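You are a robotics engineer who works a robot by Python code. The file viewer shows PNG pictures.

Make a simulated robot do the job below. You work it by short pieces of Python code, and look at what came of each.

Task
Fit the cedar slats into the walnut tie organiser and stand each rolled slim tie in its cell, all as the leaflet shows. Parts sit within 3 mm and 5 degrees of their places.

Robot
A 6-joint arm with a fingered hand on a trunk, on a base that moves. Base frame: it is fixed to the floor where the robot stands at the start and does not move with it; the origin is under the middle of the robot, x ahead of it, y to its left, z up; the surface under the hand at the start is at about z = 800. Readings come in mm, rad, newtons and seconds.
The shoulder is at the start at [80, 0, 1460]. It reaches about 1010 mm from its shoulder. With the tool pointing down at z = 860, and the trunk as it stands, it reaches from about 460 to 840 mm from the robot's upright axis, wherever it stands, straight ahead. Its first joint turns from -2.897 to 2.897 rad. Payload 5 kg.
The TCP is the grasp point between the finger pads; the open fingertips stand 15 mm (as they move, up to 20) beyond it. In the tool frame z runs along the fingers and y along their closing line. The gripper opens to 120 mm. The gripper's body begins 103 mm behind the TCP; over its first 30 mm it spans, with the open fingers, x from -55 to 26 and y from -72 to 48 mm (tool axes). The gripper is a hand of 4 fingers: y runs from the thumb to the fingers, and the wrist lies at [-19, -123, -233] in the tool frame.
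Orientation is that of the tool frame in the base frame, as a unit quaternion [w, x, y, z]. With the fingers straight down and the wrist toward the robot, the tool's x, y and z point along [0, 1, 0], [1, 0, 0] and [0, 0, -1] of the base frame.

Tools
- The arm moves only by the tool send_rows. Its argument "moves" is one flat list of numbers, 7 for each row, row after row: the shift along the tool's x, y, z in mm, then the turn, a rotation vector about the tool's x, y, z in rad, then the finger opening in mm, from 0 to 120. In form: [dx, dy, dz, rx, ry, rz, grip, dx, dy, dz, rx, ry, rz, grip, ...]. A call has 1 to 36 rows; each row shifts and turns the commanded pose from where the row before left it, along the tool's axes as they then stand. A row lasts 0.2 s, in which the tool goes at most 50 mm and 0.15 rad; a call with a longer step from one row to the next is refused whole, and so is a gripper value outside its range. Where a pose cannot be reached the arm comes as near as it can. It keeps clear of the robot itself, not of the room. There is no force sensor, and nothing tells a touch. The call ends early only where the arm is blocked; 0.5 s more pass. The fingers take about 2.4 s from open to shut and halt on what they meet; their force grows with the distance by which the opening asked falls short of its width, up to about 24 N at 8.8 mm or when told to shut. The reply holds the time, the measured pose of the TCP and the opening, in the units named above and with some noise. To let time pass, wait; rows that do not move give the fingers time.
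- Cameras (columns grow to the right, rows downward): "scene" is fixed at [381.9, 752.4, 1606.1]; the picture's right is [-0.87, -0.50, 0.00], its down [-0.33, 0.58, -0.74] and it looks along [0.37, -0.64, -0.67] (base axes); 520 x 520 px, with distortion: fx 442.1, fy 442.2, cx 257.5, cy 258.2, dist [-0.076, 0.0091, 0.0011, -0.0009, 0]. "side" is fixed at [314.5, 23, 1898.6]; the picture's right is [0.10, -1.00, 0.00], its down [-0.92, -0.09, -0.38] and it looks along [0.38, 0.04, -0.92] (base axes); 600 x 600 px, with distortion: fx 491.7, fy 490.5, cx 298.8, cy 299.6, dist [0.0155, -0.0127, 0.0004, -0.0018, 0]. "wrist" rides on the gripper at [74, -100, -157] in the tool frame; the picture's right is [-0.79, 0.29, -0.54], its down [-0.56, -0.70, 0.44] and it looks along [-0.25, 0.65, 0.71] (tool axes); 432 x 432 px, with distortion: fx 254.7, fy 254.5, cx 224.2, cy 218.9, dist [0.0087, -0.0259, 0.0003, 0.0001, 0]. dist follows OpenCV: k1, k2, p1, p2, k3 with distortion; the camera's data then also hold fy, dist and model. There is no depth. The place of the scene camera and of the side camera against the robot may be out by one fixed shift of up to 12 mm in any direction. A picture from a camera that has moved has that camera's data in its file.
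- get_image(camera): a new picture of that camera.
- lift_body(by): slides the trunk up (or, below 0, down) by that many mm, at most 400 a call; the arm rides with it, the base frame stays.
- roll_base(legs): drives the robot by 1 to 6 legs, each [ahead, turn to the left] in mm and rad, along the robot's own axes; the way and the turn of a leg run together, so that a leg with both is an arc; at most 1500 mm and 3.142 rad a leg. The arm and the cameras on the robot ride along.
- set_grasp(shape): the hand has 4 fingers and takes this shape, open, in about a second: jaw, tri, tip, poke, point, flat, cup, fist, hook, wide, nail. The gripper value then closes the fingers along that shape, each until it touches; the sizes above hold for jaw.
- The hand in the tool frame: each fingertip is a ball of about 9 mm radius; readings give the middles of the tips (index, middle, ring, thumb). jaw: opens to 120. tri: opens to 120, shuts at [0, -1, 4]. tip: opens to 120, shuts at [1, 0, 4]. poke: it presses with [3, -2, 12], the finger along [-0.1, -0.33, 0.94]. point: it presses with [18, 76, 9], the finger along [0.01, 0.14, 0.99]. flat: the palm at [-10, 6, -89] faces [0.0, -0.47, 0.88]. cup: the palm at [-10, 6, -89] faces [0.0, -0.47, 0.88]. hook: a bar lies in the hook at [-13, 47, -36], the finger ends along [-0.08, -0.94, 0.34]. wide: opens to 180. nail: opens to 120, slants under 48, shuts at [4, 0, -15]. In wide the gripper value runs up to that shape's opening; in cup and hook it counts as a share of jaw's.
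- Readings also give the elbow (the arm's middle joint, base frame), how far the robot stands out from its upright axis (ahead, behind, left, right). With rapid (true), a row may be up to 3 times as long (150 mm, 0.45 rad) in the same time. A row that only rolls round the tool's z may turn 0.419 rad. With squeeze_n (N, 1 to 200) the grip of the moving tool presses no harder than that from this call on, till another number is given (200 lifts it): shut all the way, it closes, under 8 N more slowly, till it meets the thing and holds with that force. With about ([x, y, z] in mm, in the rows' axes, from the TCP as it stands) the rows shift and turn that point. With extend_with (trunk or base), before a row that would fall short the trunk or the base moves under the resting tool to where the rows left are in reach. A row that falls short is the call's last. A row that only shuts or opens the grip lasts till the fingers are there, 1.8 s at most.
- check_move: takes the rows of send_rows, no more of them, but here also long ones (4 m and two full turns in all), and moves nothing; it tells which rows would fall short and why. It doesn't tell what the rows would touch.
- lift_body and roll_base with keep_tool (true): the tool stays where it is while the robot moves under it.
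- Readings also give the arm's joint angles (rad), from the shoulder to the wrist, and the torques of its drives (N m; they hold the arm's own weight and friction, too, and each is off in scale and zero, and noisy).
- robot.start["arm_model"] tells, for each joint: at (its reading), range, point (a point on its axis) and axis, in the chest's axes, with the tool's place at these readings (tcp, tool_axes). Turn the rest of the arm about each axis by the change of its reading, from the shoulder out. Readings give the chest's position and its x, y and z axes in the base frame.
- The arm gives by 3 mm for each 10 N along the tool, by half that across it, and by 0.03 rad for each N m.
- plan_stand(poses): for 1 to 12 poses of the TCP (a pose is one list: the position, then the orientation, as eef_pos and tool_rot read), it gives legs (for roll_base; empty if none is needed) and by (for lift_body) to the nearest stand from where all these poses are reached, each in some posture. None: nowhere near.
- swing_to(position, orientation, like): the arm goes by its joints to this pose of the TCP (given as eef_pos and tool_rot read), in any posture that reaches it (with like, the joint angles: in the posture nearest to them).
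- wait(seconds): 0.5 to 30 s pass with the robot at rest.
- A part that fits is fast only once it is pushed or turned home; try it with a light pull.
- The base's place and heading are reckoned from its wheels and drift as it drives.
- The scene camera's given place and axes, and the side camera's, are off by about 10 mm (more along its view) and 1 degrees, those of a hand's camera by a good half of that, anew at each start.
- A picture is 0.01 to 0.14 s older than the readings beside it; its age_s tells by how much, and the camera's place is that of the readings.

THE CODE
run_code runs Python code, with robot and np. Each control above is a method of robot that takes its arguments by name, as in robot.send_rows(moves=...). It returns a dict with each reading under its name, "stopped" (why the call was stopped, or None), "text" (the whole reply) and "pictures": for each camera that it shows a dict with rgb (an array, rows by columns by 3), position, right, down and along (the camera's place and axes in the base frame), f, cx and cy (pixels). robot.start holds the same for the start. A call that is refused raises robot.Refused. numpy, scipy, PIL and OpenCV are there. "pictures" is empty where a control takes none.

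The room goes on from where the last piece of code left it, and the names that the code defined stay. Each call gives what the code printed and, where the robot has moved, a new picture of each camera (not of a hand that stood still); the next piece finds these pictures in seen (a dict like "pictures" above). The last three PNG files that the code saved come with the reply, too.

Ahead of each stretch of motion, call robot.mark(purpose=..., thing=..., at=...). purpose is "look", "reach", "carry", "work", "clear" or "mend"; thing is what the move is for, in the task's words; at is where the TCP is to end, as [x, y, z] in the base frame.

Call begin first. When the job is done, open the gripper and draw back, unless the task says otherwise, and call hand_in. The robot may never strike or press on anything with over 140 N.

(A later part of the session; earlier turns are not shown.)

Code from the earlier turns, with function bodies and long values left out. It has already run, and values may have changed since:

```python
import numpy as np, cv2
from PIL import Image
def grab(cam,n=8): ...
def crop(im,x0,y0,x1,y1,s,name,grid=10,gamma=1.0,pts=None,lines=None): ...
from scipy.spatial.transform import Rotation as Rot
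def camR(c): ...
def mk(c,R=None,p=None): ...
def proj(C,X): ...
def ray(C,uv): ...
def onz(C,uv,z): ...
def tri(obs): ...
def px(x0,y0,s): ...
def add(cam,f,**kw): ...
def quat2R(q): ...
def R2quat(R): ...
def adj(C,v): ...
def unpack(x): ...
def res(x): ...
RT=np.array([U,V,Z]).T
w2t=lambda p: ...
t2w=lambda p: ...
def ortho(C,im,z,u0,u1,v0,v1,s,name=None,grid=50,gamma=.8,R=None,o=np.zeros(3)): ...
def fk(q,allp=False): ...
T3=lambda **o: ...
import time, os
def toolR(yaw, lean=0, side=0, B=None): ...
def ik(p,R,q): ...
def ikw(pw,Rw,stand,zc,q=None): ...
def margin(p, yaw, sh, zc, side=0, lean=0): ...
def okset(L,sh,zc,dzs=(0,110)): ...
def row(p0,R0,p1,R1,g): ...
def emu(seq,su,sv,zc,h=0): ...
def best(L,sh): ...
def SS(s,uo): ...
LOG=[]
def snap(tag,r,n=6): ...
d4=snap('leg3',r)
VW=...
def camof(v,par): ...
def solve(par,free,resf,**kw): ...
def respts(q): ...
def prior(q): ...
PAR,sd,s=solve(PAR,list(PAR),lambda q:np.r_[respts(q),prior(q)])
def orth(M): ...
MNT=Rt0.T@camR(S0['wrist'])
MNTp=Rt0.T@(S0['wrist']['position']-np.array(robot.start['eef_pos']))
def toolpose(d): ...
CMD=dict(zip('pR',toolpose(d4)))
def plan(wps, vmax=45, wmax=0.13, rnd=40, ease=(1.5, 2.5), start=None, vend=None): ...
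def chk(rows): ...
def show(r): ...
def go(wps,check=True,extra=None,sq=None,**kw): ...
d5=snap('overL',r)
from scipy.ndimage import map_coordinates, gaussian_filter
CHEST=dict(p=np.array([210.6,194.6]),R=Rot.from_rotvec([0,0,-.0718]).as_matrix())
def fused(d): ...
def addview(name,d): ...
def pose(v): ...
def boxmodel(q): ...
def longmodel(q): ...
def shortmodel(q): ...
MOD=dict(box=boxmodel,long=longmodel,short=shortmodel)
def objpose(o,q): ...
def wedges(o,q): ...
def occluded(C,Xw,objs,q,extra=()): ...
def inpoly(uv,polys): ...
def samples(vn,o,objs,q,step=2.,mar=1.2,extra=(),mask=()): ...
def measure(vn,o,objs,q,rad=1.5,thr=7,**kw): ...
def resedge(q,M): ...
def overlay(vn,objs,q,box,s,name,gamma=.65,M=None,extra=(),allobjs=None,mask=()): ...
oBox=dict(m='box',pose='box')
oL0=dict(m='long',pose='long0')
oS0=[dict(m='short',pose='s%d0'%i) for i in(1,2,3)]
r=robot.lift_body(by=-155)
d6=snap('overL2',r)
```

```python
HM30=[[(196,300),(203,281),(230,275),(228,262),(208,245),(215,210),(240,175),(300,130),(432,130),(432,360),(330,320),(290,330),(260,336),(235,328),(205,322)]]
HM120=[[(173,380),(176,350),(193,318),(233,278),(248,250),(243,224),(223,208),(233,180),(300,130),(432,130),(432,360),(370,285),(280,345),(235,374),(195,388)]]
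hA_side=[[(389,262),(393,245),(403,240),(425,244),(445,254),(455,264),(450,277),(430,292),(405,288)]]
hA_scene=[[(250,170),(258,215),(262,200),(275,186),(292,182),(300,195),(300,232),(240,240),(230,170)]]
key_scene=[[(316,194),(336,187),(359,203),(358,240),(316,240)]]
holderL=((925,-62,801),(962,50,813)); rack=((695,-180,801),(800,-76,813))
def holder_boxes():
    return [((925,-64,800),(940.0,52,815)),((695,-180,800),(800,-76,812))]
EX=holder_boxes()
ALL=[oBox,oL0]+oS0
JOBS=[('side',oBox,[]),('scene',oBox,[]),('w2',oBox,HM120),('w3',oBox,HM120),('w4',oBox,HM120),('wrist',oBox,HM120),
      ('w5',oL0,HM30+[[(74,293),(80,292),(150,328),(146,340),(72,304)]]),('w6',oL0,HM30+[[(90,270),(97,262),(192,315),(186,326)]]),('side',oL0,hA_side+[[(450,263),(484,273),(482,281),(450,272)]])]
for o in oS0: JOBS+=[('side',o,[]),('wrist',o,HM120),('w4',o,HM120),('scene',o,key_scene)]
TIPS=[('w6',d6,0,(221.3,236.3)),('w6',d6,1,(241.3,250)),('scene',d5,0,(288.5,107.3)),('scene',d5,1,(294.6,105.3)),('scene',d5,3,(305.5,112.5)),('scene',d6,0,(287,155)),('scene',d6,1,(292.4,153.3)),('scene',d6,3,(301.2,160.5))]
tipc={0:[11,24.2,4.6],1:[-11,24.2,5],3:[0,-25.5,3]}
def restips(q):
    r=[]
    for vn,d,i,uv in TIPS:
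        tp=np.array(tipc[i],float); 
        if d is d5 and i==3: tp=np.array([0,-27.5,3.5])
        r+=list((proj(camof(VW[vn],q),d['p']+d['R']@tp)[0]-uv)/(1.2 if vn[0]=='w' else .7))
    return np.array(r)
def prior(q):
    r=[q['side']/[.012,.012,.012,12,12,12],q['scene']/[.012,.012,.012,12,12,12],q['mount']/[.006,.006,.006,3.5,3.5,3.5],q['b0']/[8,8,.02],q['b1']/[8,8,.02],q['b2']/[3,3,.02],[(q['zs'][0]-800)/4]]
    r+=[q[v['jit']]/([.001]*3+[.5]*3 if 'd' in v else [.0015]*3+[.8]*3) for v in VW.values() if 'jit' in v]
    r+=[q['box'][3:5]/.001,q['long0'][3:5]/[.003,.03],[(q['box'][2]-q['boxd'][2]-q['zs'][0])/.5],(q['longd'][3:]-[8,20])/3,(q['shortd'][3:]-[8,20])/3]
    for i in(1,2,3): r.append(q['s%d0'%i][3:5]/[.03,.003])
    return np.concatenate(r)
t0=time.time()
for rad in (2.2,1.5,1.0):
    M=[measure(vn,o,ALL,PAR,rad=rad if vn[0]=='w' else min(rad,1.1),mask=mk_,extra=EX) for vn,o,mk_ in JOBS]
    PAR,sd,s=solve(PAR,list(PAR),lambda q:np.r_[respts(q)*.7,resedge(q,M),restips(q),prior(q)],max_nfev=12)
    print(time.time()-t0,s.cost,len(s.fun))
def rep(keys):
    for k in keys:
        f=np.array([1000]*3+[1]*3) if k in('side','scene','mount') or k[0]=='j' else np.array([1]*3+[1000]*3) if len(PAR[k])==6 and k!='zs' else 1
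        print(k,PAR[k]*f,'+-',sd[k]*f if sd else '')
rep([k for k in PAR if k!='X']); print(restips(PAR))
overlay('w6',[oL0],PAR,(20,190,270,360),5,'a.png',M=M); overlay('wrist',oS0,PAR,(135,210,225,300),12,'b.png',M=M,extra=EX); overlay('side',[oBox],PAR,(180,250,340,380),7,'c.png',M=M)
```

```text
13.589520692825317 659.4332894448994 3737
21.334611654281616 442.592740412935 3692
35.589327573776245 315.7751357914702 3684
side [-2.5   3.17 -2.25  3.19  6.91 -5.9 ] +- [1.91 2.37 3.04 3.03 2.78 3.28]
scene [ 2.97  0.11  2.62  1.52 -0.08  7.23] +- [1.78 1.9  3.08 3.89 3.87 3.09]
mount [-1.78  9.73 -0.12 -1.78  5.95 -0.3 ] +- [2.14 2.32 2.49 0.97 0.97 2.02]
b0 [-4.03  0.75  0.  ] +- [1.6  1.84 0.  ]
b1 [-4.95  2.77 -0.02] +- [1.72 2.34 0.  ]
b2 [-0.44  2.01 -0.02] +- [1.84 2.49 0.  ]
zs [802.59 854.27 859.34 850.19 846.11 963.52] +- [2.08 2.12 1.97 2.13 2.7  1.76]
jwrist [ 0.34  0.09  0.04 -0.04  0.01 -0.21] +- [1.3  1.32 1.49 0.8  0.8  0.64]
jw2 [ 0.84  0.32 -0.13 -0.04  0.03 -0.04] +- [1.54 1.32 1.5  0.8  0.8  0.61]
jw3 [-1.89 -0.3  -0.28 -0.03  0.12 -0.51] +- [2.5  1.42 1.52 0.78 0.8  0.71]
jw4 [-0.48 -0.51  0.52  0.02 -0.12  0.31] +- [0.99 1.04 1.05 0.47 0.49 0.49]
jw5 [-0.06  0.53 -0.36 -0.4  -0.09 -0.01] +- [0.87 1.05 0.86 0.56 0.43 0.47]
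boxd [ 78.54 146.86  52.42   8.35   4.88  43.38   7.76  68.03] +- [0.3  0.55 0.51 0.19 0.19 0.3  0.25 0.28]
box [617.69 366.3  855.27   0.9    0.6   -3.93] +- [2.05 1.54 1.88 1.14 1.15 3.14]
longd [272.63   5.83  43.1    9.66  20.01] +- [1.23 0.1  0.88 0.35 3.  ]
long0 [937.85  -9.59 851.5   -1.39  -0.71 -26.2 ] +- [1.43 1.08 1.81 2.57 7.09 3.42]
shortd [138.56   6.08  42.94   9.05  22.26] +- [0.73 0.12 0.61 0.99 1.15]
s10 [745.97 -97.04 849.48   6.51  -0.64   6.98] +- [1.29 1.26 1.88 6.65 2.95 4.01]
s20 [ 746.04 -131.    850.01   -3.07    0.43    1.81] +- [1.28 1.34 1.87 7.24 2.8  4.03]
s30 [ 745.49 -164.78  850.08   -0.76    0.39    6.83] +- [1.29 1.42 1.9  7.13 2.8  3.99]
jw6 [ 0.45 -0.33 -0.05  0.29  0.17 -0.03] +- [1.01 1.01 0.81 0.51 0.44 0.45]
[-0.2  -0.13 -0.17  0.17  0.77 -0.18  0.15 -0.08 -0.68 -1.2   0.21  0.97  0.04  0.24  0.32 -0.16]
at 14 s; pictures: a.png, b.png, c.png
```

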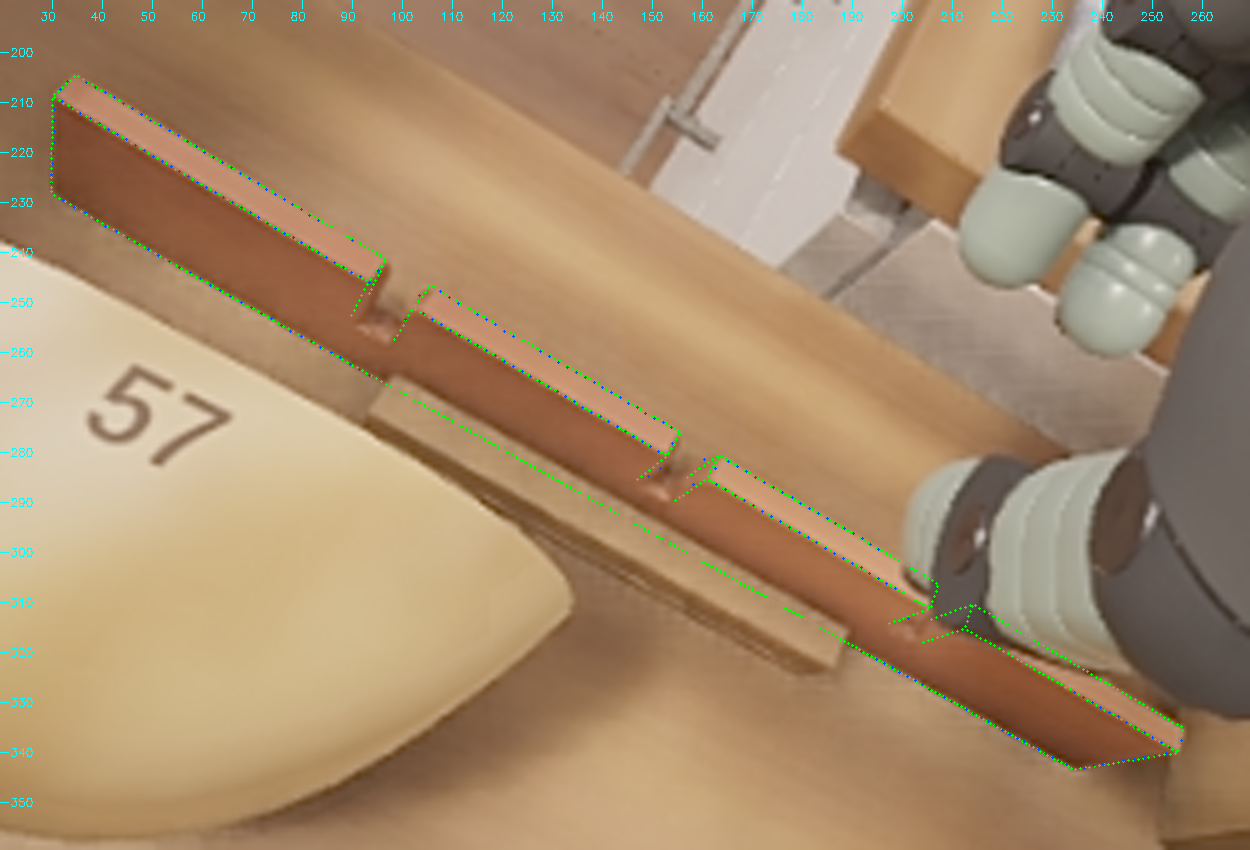

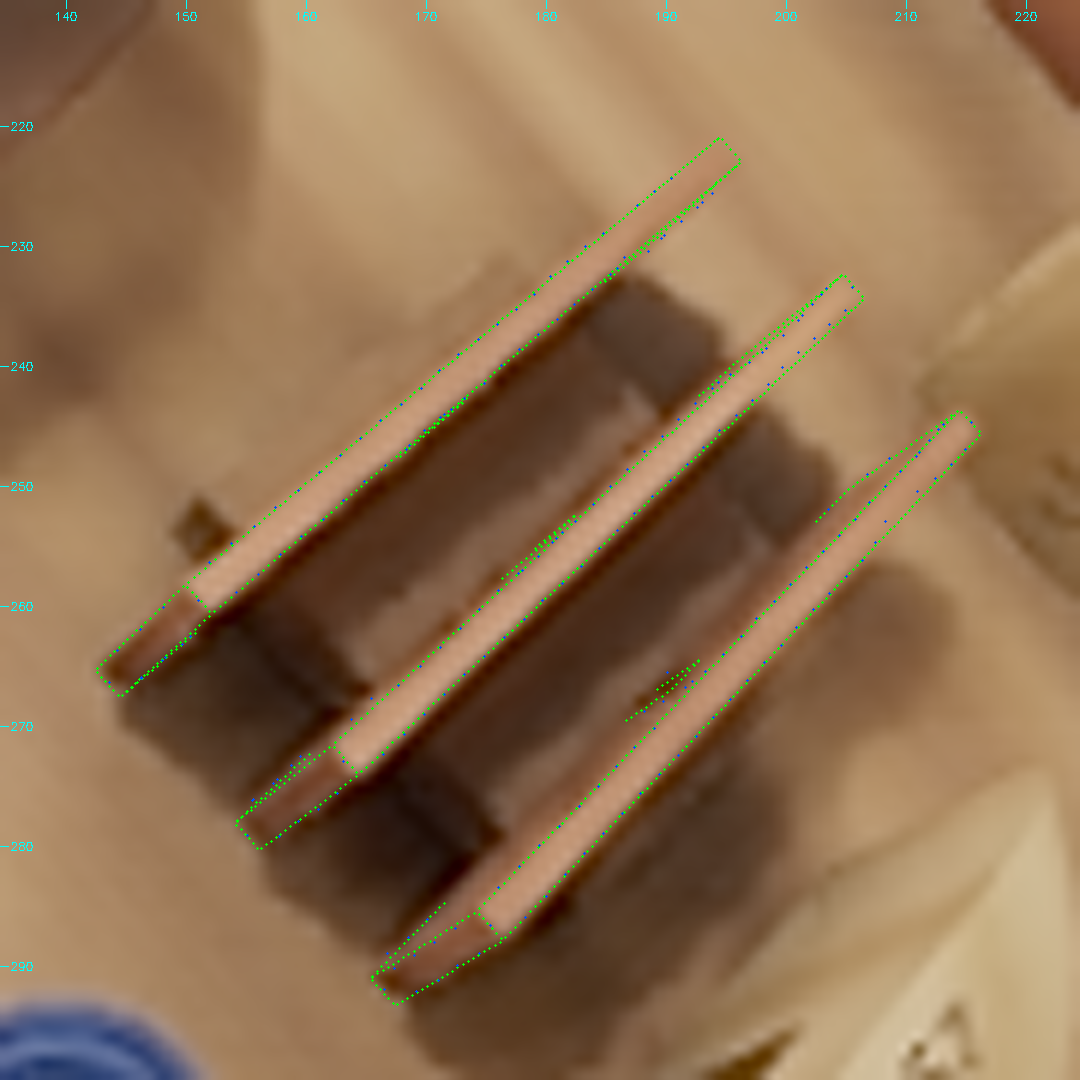

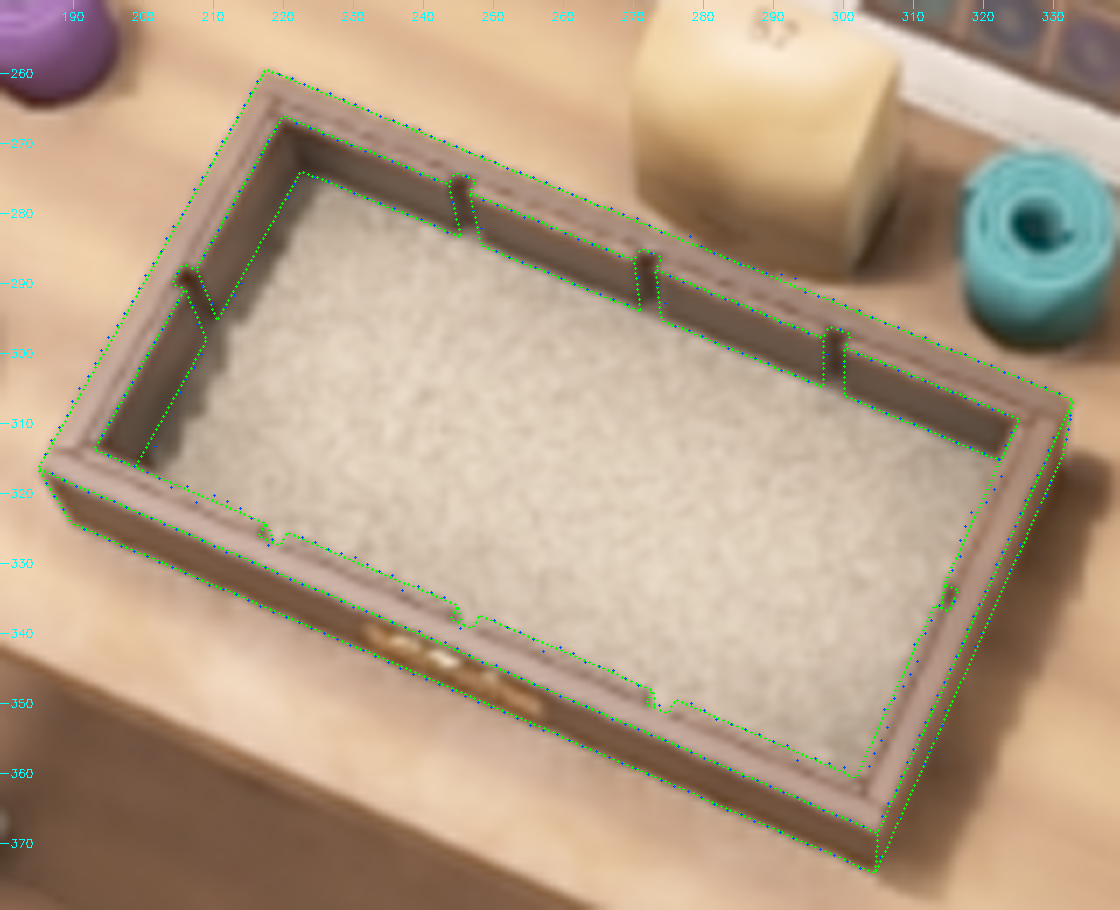

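```python
prior0=prior
def prior(q):
    b=q['boxd']
    return np.r_[prior0(q),(q['longd'][:3]-[274,6,43])/[.5,.1,.7],(q['shortd'][:3]-[138,6,43])/[.5,.1,.7],(b[7]-68)/.1,(q['longd'][2]-q['shortd'][2])/.1,(q['long0'][2]-q['s20'][2])/1]
M=[measure(vn,o,ALL,PAR,rad=1.0,mask=mk_,extra=EX) for vn,o,mk_ in JOBS]
PAR,sd,s=solve(PAR,list(PAR),lambda q:np.r_[respts(q)*.7,resedge(q,M),restips(q),prior(q)],max_nfev=12)
rep(['mount','zs','boxd','box','longd','long0','shortd','s10','s20','s30'])
pl,Rl=pose(PAR['long0']); yawL=np.degrees(PAR['long0'][5])
gp=pl+Rl@np.array([0,-25,-8.]); print(w2t(gp),yawL)
robot.mark(purpose='reach',thing='long cedar slat',at=[float(a) for a in gp])
Rg=toolR(yawL-.3)
r=go([(gp+[0,0,40],Rg,30),(gp,Rg,26,25)],rnd=25); d7=snap('atL',r); addview('w7',d7)
overlay('w7',[oL0],PAR,(20,120,320,360),4,'a.png')
crop(d7['scene']['f32'],250,130,350,230,9,'b.png',gamma=.8)
```

```text
mount [ 0.38 10.05  1.84 -1.9   6.57 -0.87] +- [2.1  2.32 2.49 0.96 0.99 1.93]
zs [803.81 855.26 860.45 850.89 847.02 964.27] +- [1.76 1.89 1.73 1.83 2.46 1.65]
boxd [ 78.48 146.69  52.2    8.2    5.13  43.26   7.64  68.06] +- [0.17 0.29 0.48 0.19 0.19 0.26 0.23 0.1 ]
box [617.85 366.7  856.25  -0.06   0.39  -5.49] +- [2.   1.25 1.62 0.85 1.03 3.16]
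longd [273.68   5.91  43.06   9.85  19.98] +- [0.51 0.08 0.35 0.32 3.  ]
long0 [938.28  -9.22 850.55  -1.32  -1.91 -27.22] +- [1.33 1.06 1.48 2.48 4.26 3.41]
shortd [138.13   6.03  43.06   9.59  22.06] +- [0.39 0.08 0.35 1.   0.92]
s10 [745.45 -96.16 850.28   6.52  -0.78   6.43] +- [1.27 1.13 1.55 6.25 2.99 4.  ]
s20 [ 745.53 -130.06  850.76   -1.99    0.22    1.5 ] +- [1.25 1.15 1.49 6.72 2.78 4.01]
s30 [ 744.84 -163.75  850.87    0.11    0.23    6.16] +- [1.26 1.18 1.53 6.55 2.76 3.95]
[937.61 -34.22 842.58] -1.5594171757365531
6 rows
t 15.2 tcp(table) [938.6 -34.8 840.8] err [ 1.  -0.6 -1.8] rot err mrad [-3.2  2.4 -0.8] w 27.2 stopped None
  tips [[12.0, 21.4, 4.8], [-10.6, 22.5, 4.0], [-32.4, -7.5, -66.3], [0.1, -23.1, 2.7]] q [0.738, 0.874, 0.0, 0.808, 0.3, -1.108, -0.515] chest z 1307.6 tq [1.4, 31.39, 1.78, 6.6, 0.49, 1.32, 0.21]
at 15 s; pictures: scene, wrist, side, a.png, b.png
```

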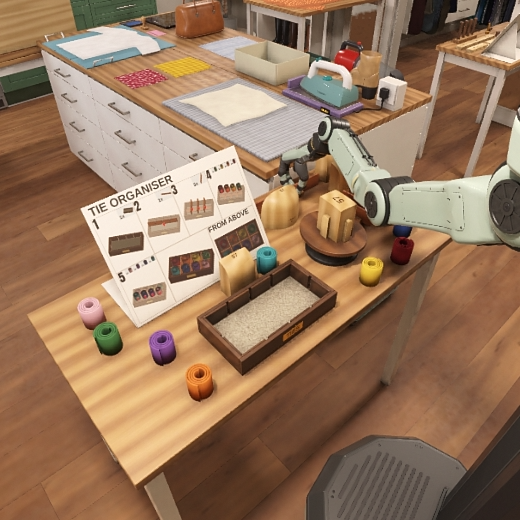

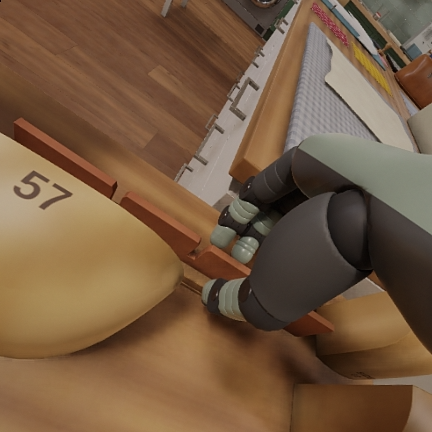

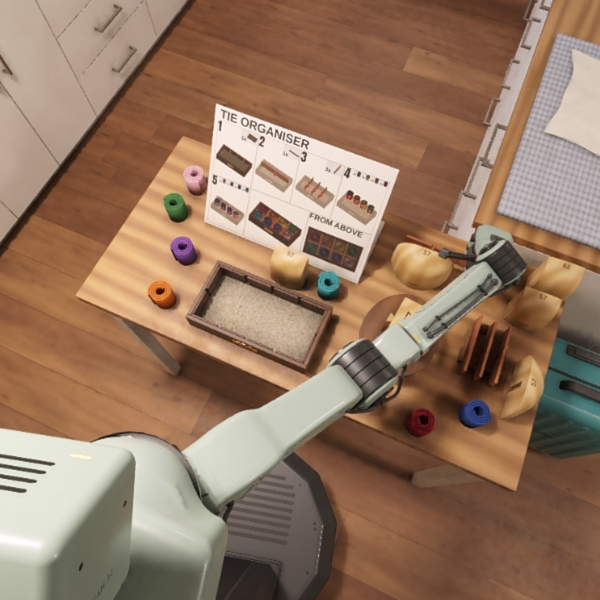

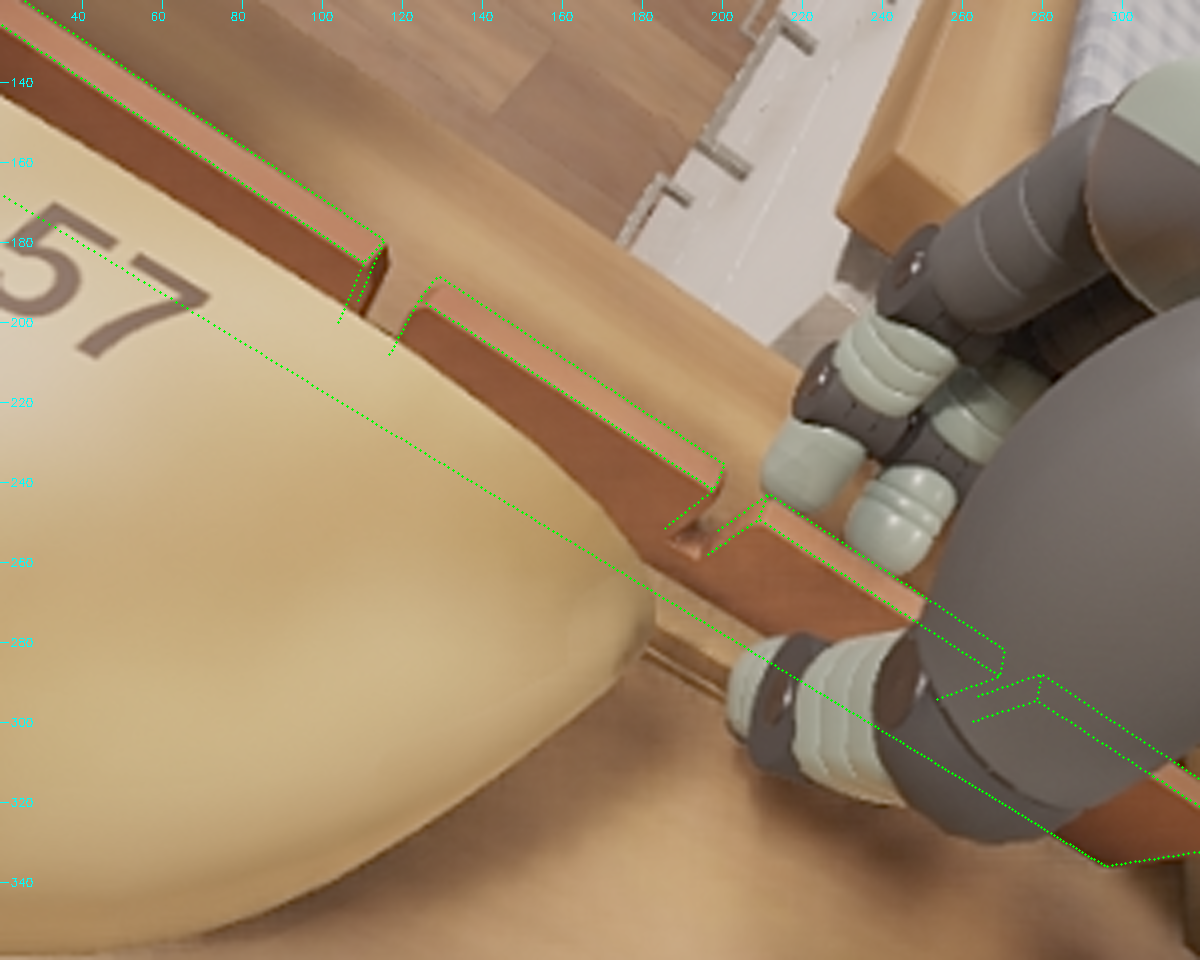

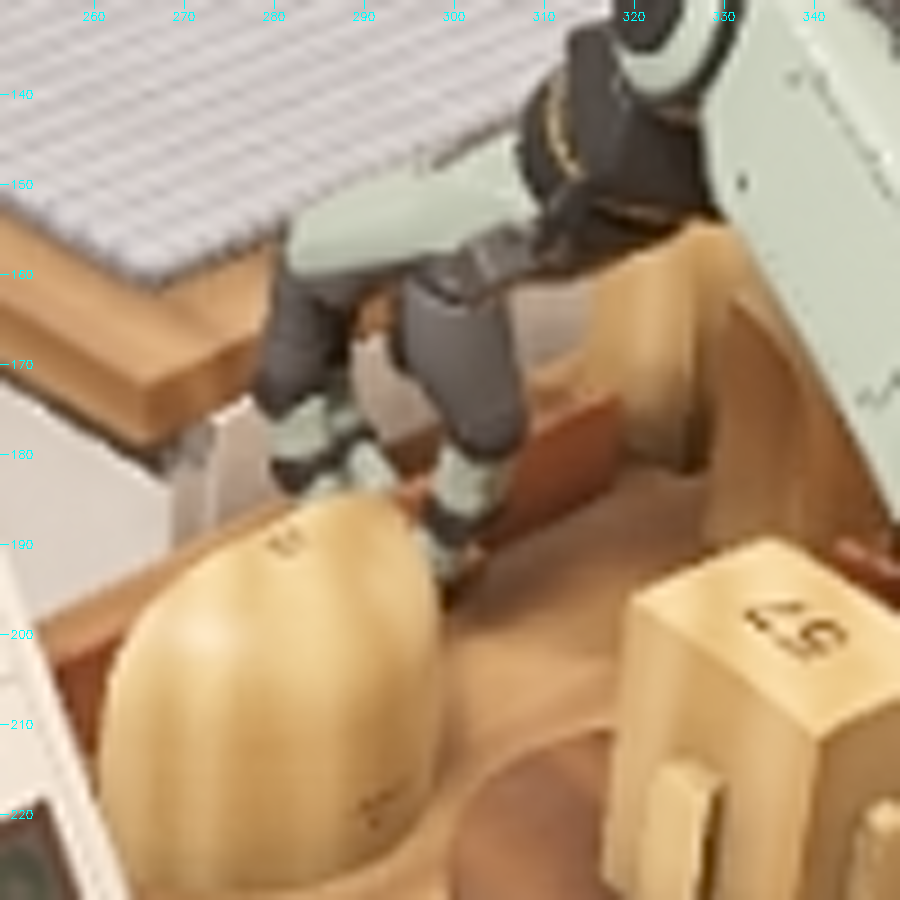

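```python
def grip(g,sq=None,n=1):
    a=dict(moves=[0,0,0,0,0,0,float(g)]*n)
    if sq: a['squeeze_n']=sq
    r=robot.send_rows(**a); CMD['g']=float(g); show(r); return r
r=grip(0,sq=15); d8=snap('gripL',r); addview('w8',d8)
overlay('w8',[oL0],PAR,(0,100,350,360),3.5,'a.png')
```

```text
t 16.9 tcp(table) [938.6 -34.8 840.4] err [ 1.  -0.5 -2.2] rot err mrad [-3.2  2.4 -0.8] w 3.4 stopped None
  tips [[10.5, 6.8, 5.4], [-11.0, 8.6, 4.2], [-32.9, -7.8, -68.4], [0.5, -11.7, 2.9]] q [0.738, 0.873, 0.0, 0.808, 0.3, -1.108, -0.515] chest z 1307.5 tq [1.09, 32.12, 2.1, 6.04, 0.55, 1.47, 0.12]
at 17 s; pictures: scene, wrist, side, a.png
```

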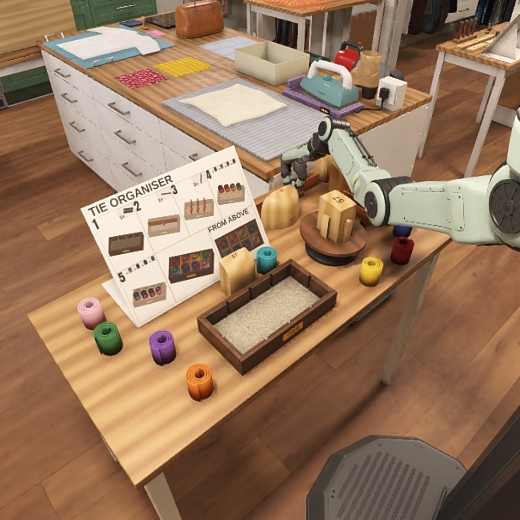

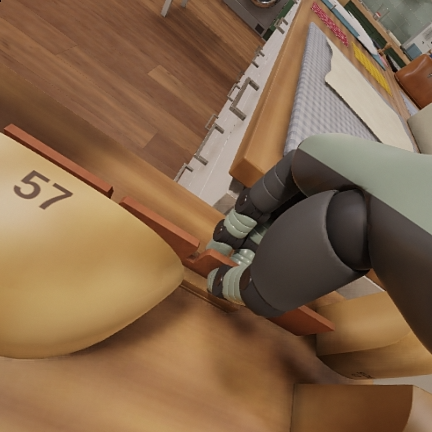

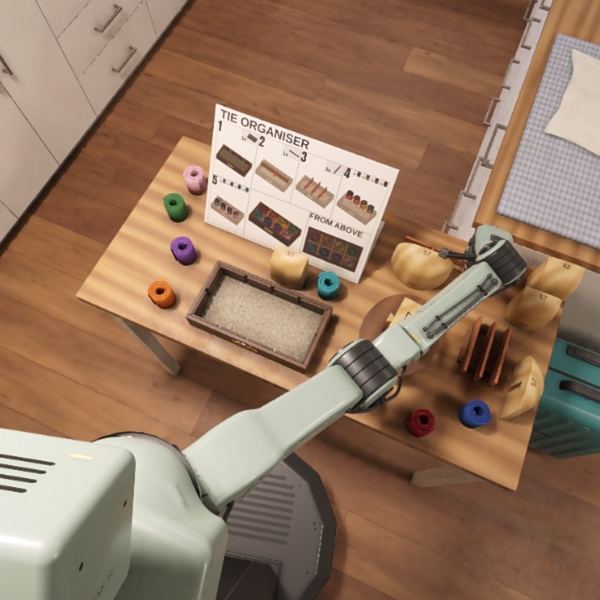

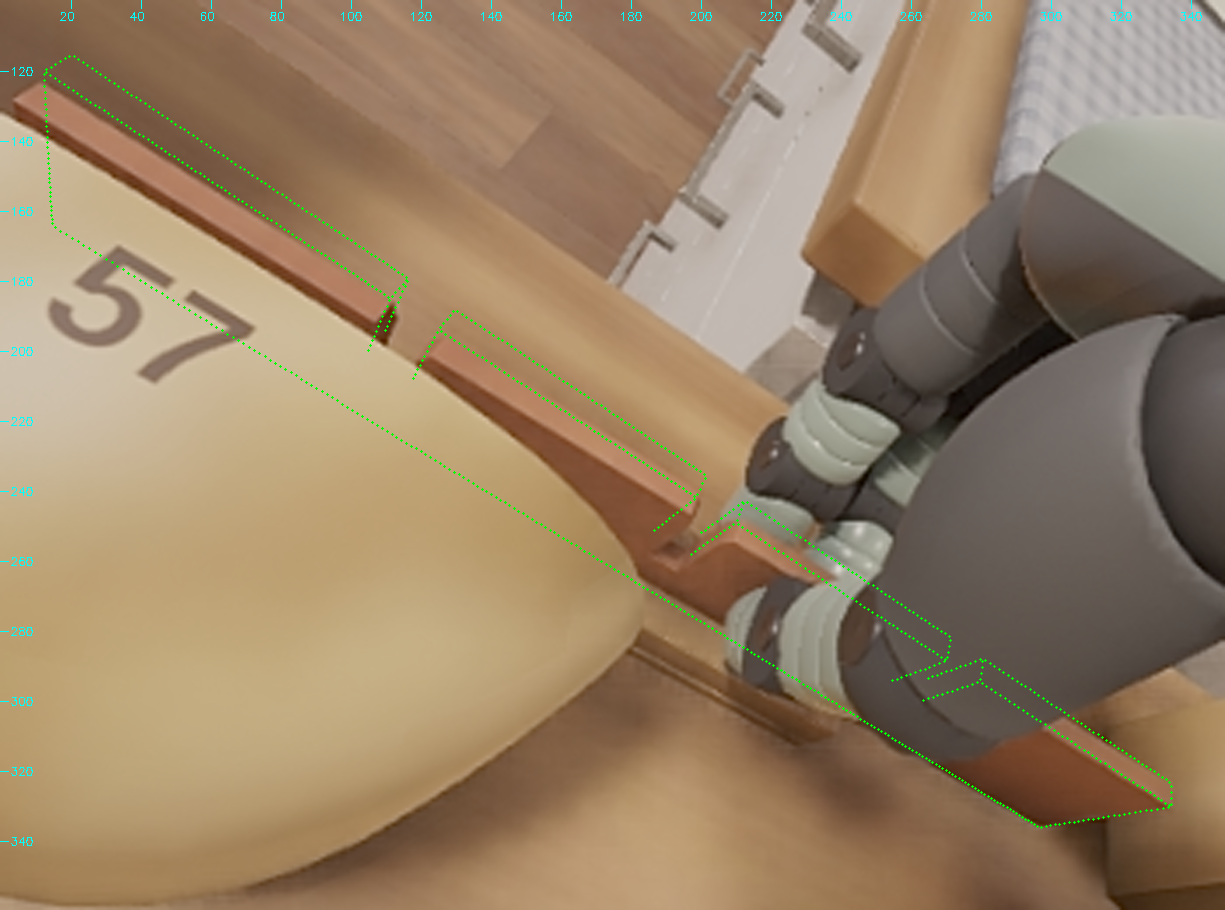

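```python
robot.mark(purpose='carry',thing='long cedar slat',at=[float(a) for a in t2w([618,342,848])])
p=CMD['p'].copy()
r=go([(p+[0,0,18],CMD['R'],0,12),(p+[0,0,70],CMD['R'],0),(t2w([925,-34,962]),CMD['R'],0)],rnd=[5,30]); d9=snap('liftL',r); addview('w9',d9)
def held(d,key): return lambda q:(lambda p,R:(p+R@q[key][:3],R@Rot.from_rotvec(q[key][3:]).as_matrix()@Q0[key]))(*jp(d,q))
def jp(d,q):
    j=q[VW[d['vn']]['jit']]; R=Rot.from_rotvec(j[:3]).as_matrix()@d['R']; return d['p']+d['R']@MNTp+j[3:]-R@MNTp,R
for k,v in VW.items():
    if 'd' in v: v['d']['vn']=k
Q0={'hL':toolR(0,B=np.eye(3)).T}
PAR['hL']=np.array([25,-3.5,-10,0,0,-.028])
oL9=dict(m='long',pose=held(d9,'hL'))
overlay('w9',[oL9],PAR,(0,100,350,360),3.5,'a.png')
```

```text
6 rows
t 18.6 tcp(table) [926.9 -33.1 961.1] err [ 1.9  0.9 -0.9] rot err mrad [-2.8 -0.4 -0.8] w 2.4 stopped None
  tips [[10.5, 6.8, 5.4], [-11.4, 8.4, 3.4], [-33.4, -5.9, -78.1], [0.5, -11.7, 2.9]] q [0.745, 0.906, 0.0, 1.101, 0.274, -1.421, -0.426] chest z 1307.6 tq [0.32, 31.74, 2.03, 6.15, 0.5, 1.41, 0.18]
at 19 s; pictures: scene, wrist, side, a.png
```

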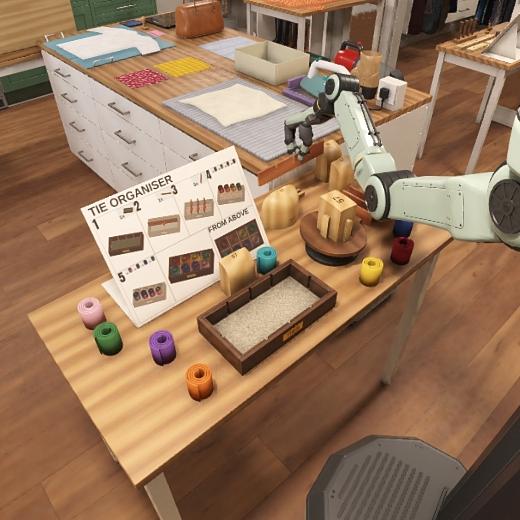

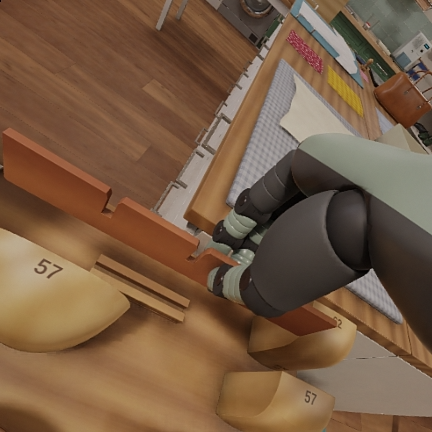

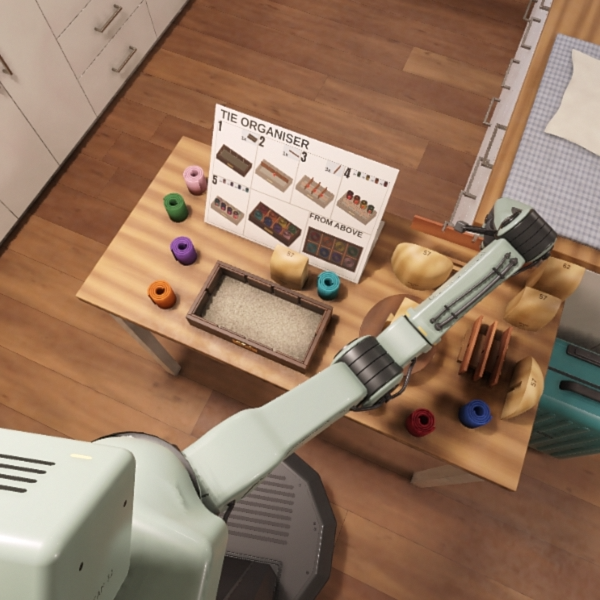

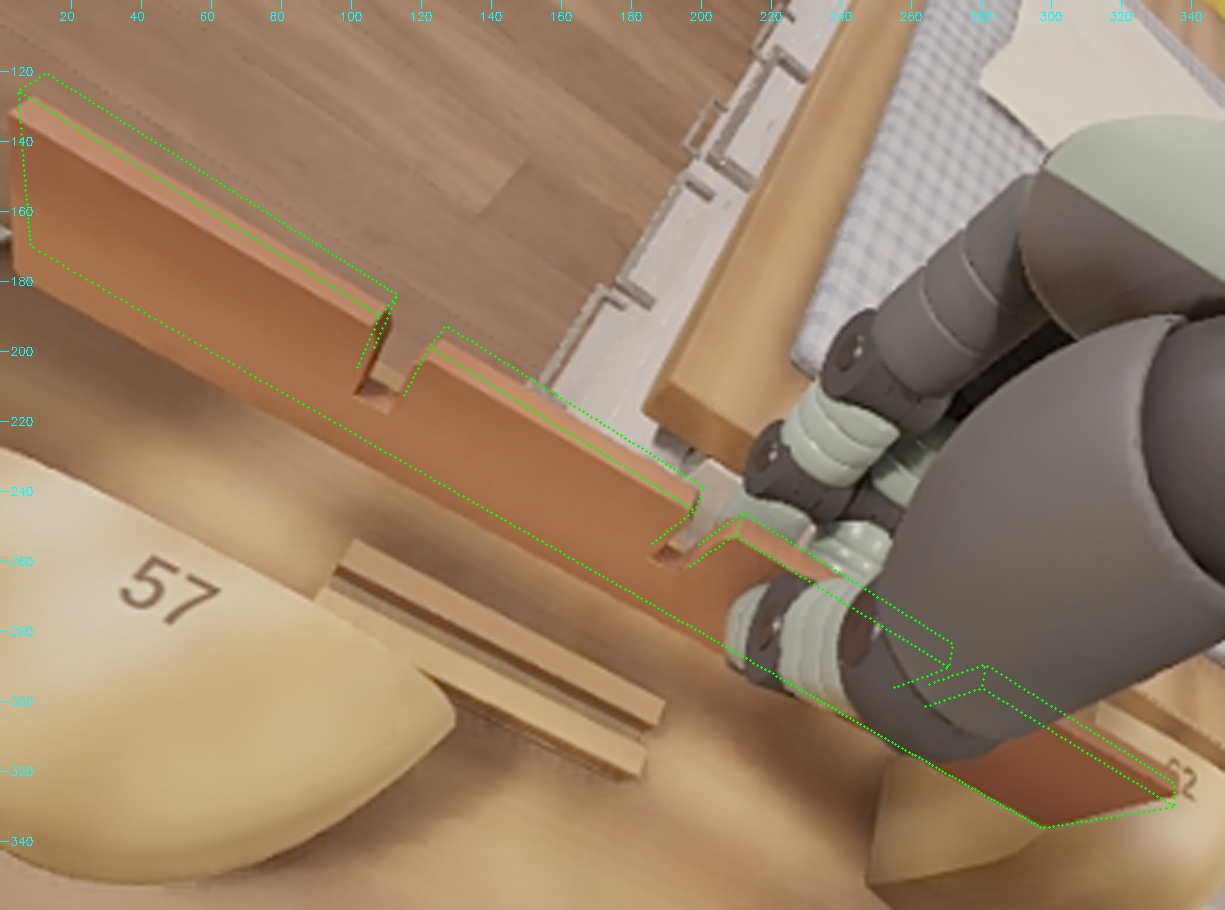

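```python
HM0=[[(204,282),(209,268),(222,262),(238,264),(236,258),(208,243),(212,222),(240,180),(300,130),(432,130),(432,360),(345,300),(310,300),(282,314),(268,320),(240,306),(212,296)]]
def fitpts(vn,o,key,P3,uv):
    global PAR
    def f(q):
        p,R=objpose(o,q); return (proj(camof(VW[vn],q),np.array(P3,float)@R.T+p)-np.array(uv)).ravel()
    PAR,_,s=solve(PAR,[key],f); return s.fun
f=px(0,100,3.5)
print(fitpts('w9',oL9,'hL',[(-3,137,0),(3,137,0),(-3,137,-43),(-3,-137,0),(-3,-137,-43),(-3,73,0),(-3,5,0)],[f(12,112),f(37,96),f(15,273),f(1170,794),f(1042,828),f(378,322),f(692,512)]))
PAR['longd'][4]=22
for rad in (2,1.2):
    M9=[measure('w9',oL9,[oL9],PAR,rad=rad,mask=HM0)]
    PAR,sd,s=solve(PAR,['hL'],lambda q:resedge(q,M9))
rep(['hL']); print(s.cost,len(s.fun))
VW['side9']=dict(c=d9['side'],kind='side',C0=VW['side']['C0']); VW['scene9']=dict(c=d9['scene'],kind='scene',C0=VW['scene']['C0'])
overlay('w9',[oL9],PAR,(0,100,350,360),3.5,'a.png',M=M9)
overlay('scene9',[oL9],PAR,(250,120,340,190),12,'b.png',gamma=.9); overlay('side9',[oL9],PAR,(400,195,520,265),10,'c.png',gamma=.9)
```

```text
[-0.07 -0.14  0.8  -0.35 -0.21 -0.07  0.39 -0.21 -0.14 -0.11 -0.54  1.44 -0.12 -0.02]
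hL [ 24.41  -3.62  -9.11  60.31 -12.96 -50.41] +- [0.11 0.1  0.15 2.92 1.27 0.85]
29.834204246256377 435
at 19 s; pictures: a.png, b.png, c.png
```

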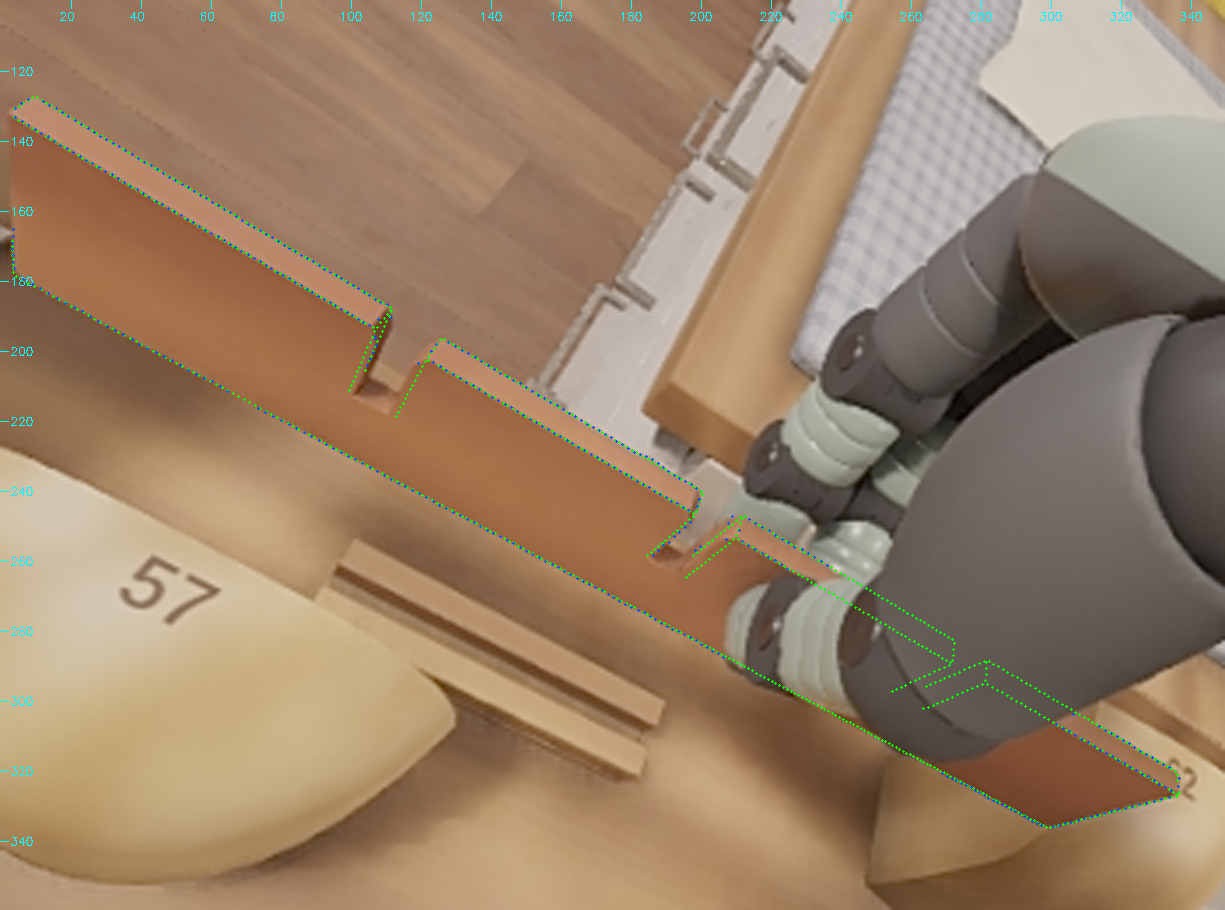

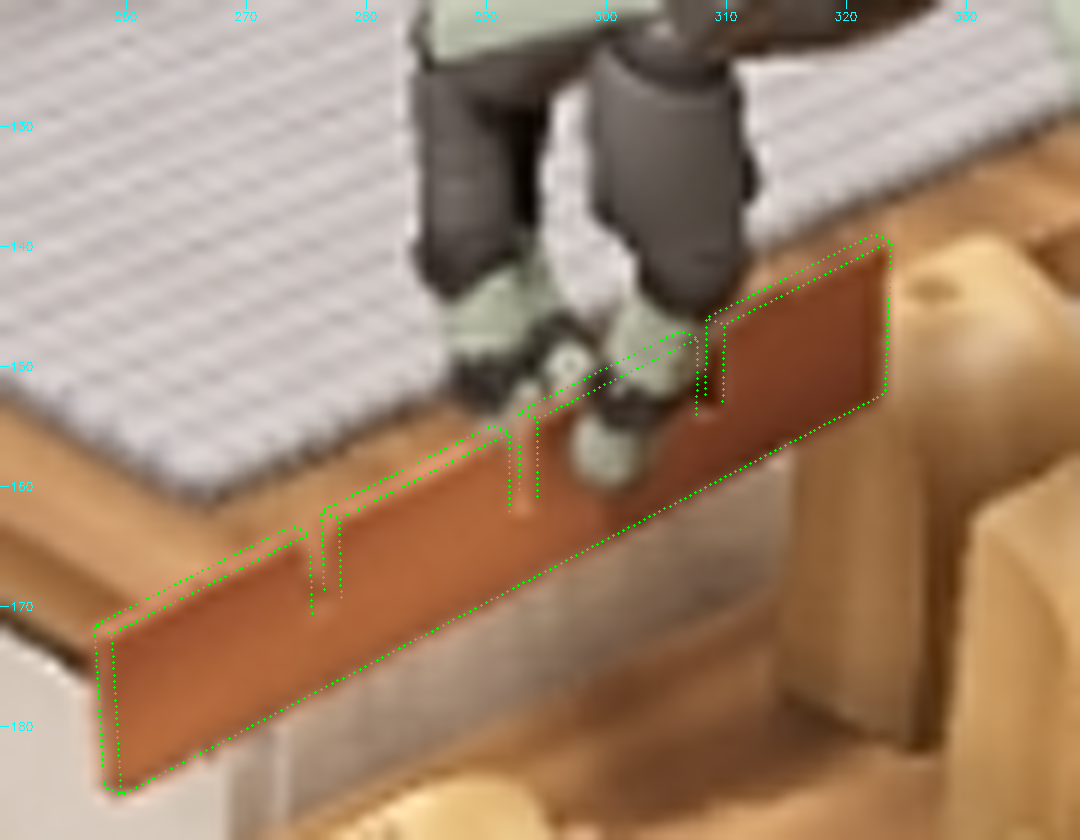

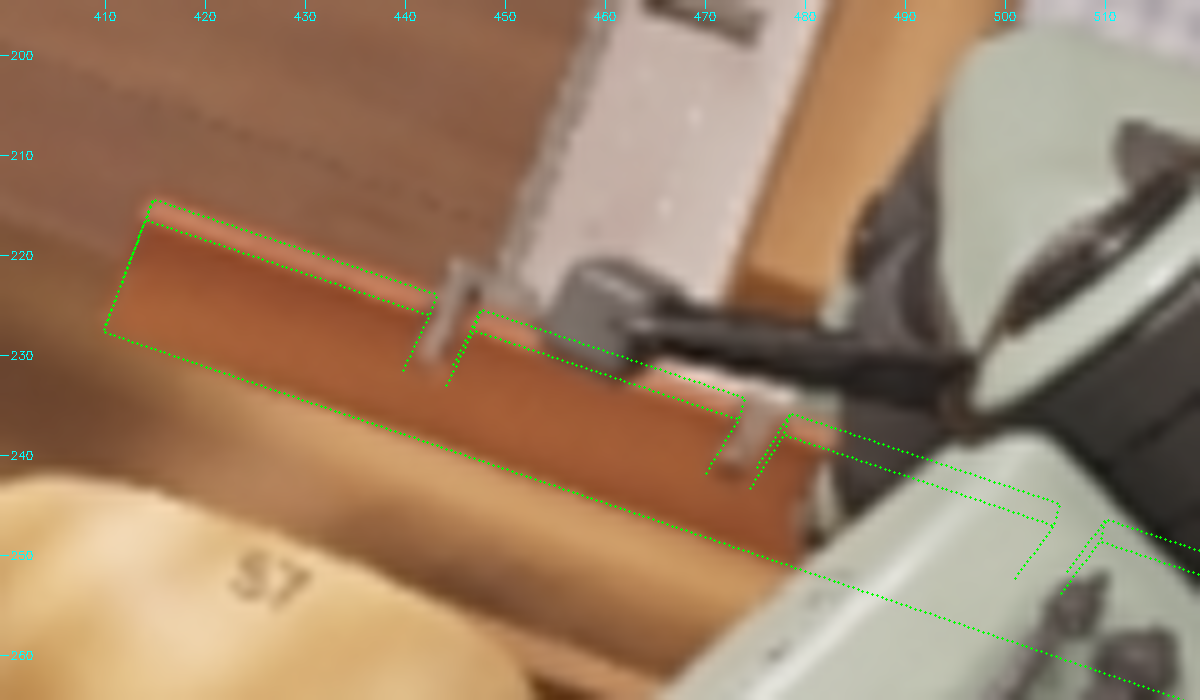

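```python
def tool_for(key,pw,Rw,q=None):
    q=q or PAR; Ro=Rot.from_rotvec(q[key][3:]).as_matrix()@Q0[key]; R=Rw@Ro.T; return pw-R@q[key][:3],R
pb,Rb=pose(PAR['box'])
ph,Rh=tool_for('hL',pb+[0,0,43+14],Rb); print(w2t(ph))
robot.mark(purpose='carry',thing='long cedar slat',at=[float(a) for a in ph-[0,0,56]])
r=go([(t2w([825,25,962]),Rh,0),(t2w([778,255,958]),Rh,0),(t2w([655,335,950]),Rh,0),(ph,Rh,0,30)],rnd=[50,60,30]); d10=snap('hovL',r); addview('w10',d10); d10['vn']='w10'
VW['side10']=dict(c=d10['side'],kind='side',C0=VW['side']['C0']); VW['scene10']=dict(c=d10['scene'],kind='scene',C0=VW['scene']['C0'])
oL10=dict(m='long',pose=held(d10,'hL'))
overlay('w10',[oL10,oBox],PAR,(0,90,360,432),3.2,'a.png')
overlay('scene10',[oL10,oBox],PAR,(190,240,350,385),7,'b.png',gamma=.8); overlay('side10',[oL10,oBox],PAR,(175,240,355,380),6,'c.png',gamma=.8)
```

```text
[620.64 342.23 904.03]
15 rows
t 22.0 tcp(table) [621.6 342.3 903.3] err [ 0.9  0.1 -0.7] rot err mrad [-0.5  1.7  3.8] w 2.4 stopped None
  tips [[10.5, 6.8, 5.4], [-11.4, 8.4, 3.4], [-33.4, -5.9, -78.1], [0.5, -11.7, 2.9]] q [0.035, -0.044, 0.0, 2.463, -0.164, -1.73, 0.185] chest z 1307.6 tq [1.95, 11.86, 0.84, 4.2, -0.15, 1.69, 0.11]
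at 22 s; pictures: scene, wrist, side, a.png, b.png, c.png
```

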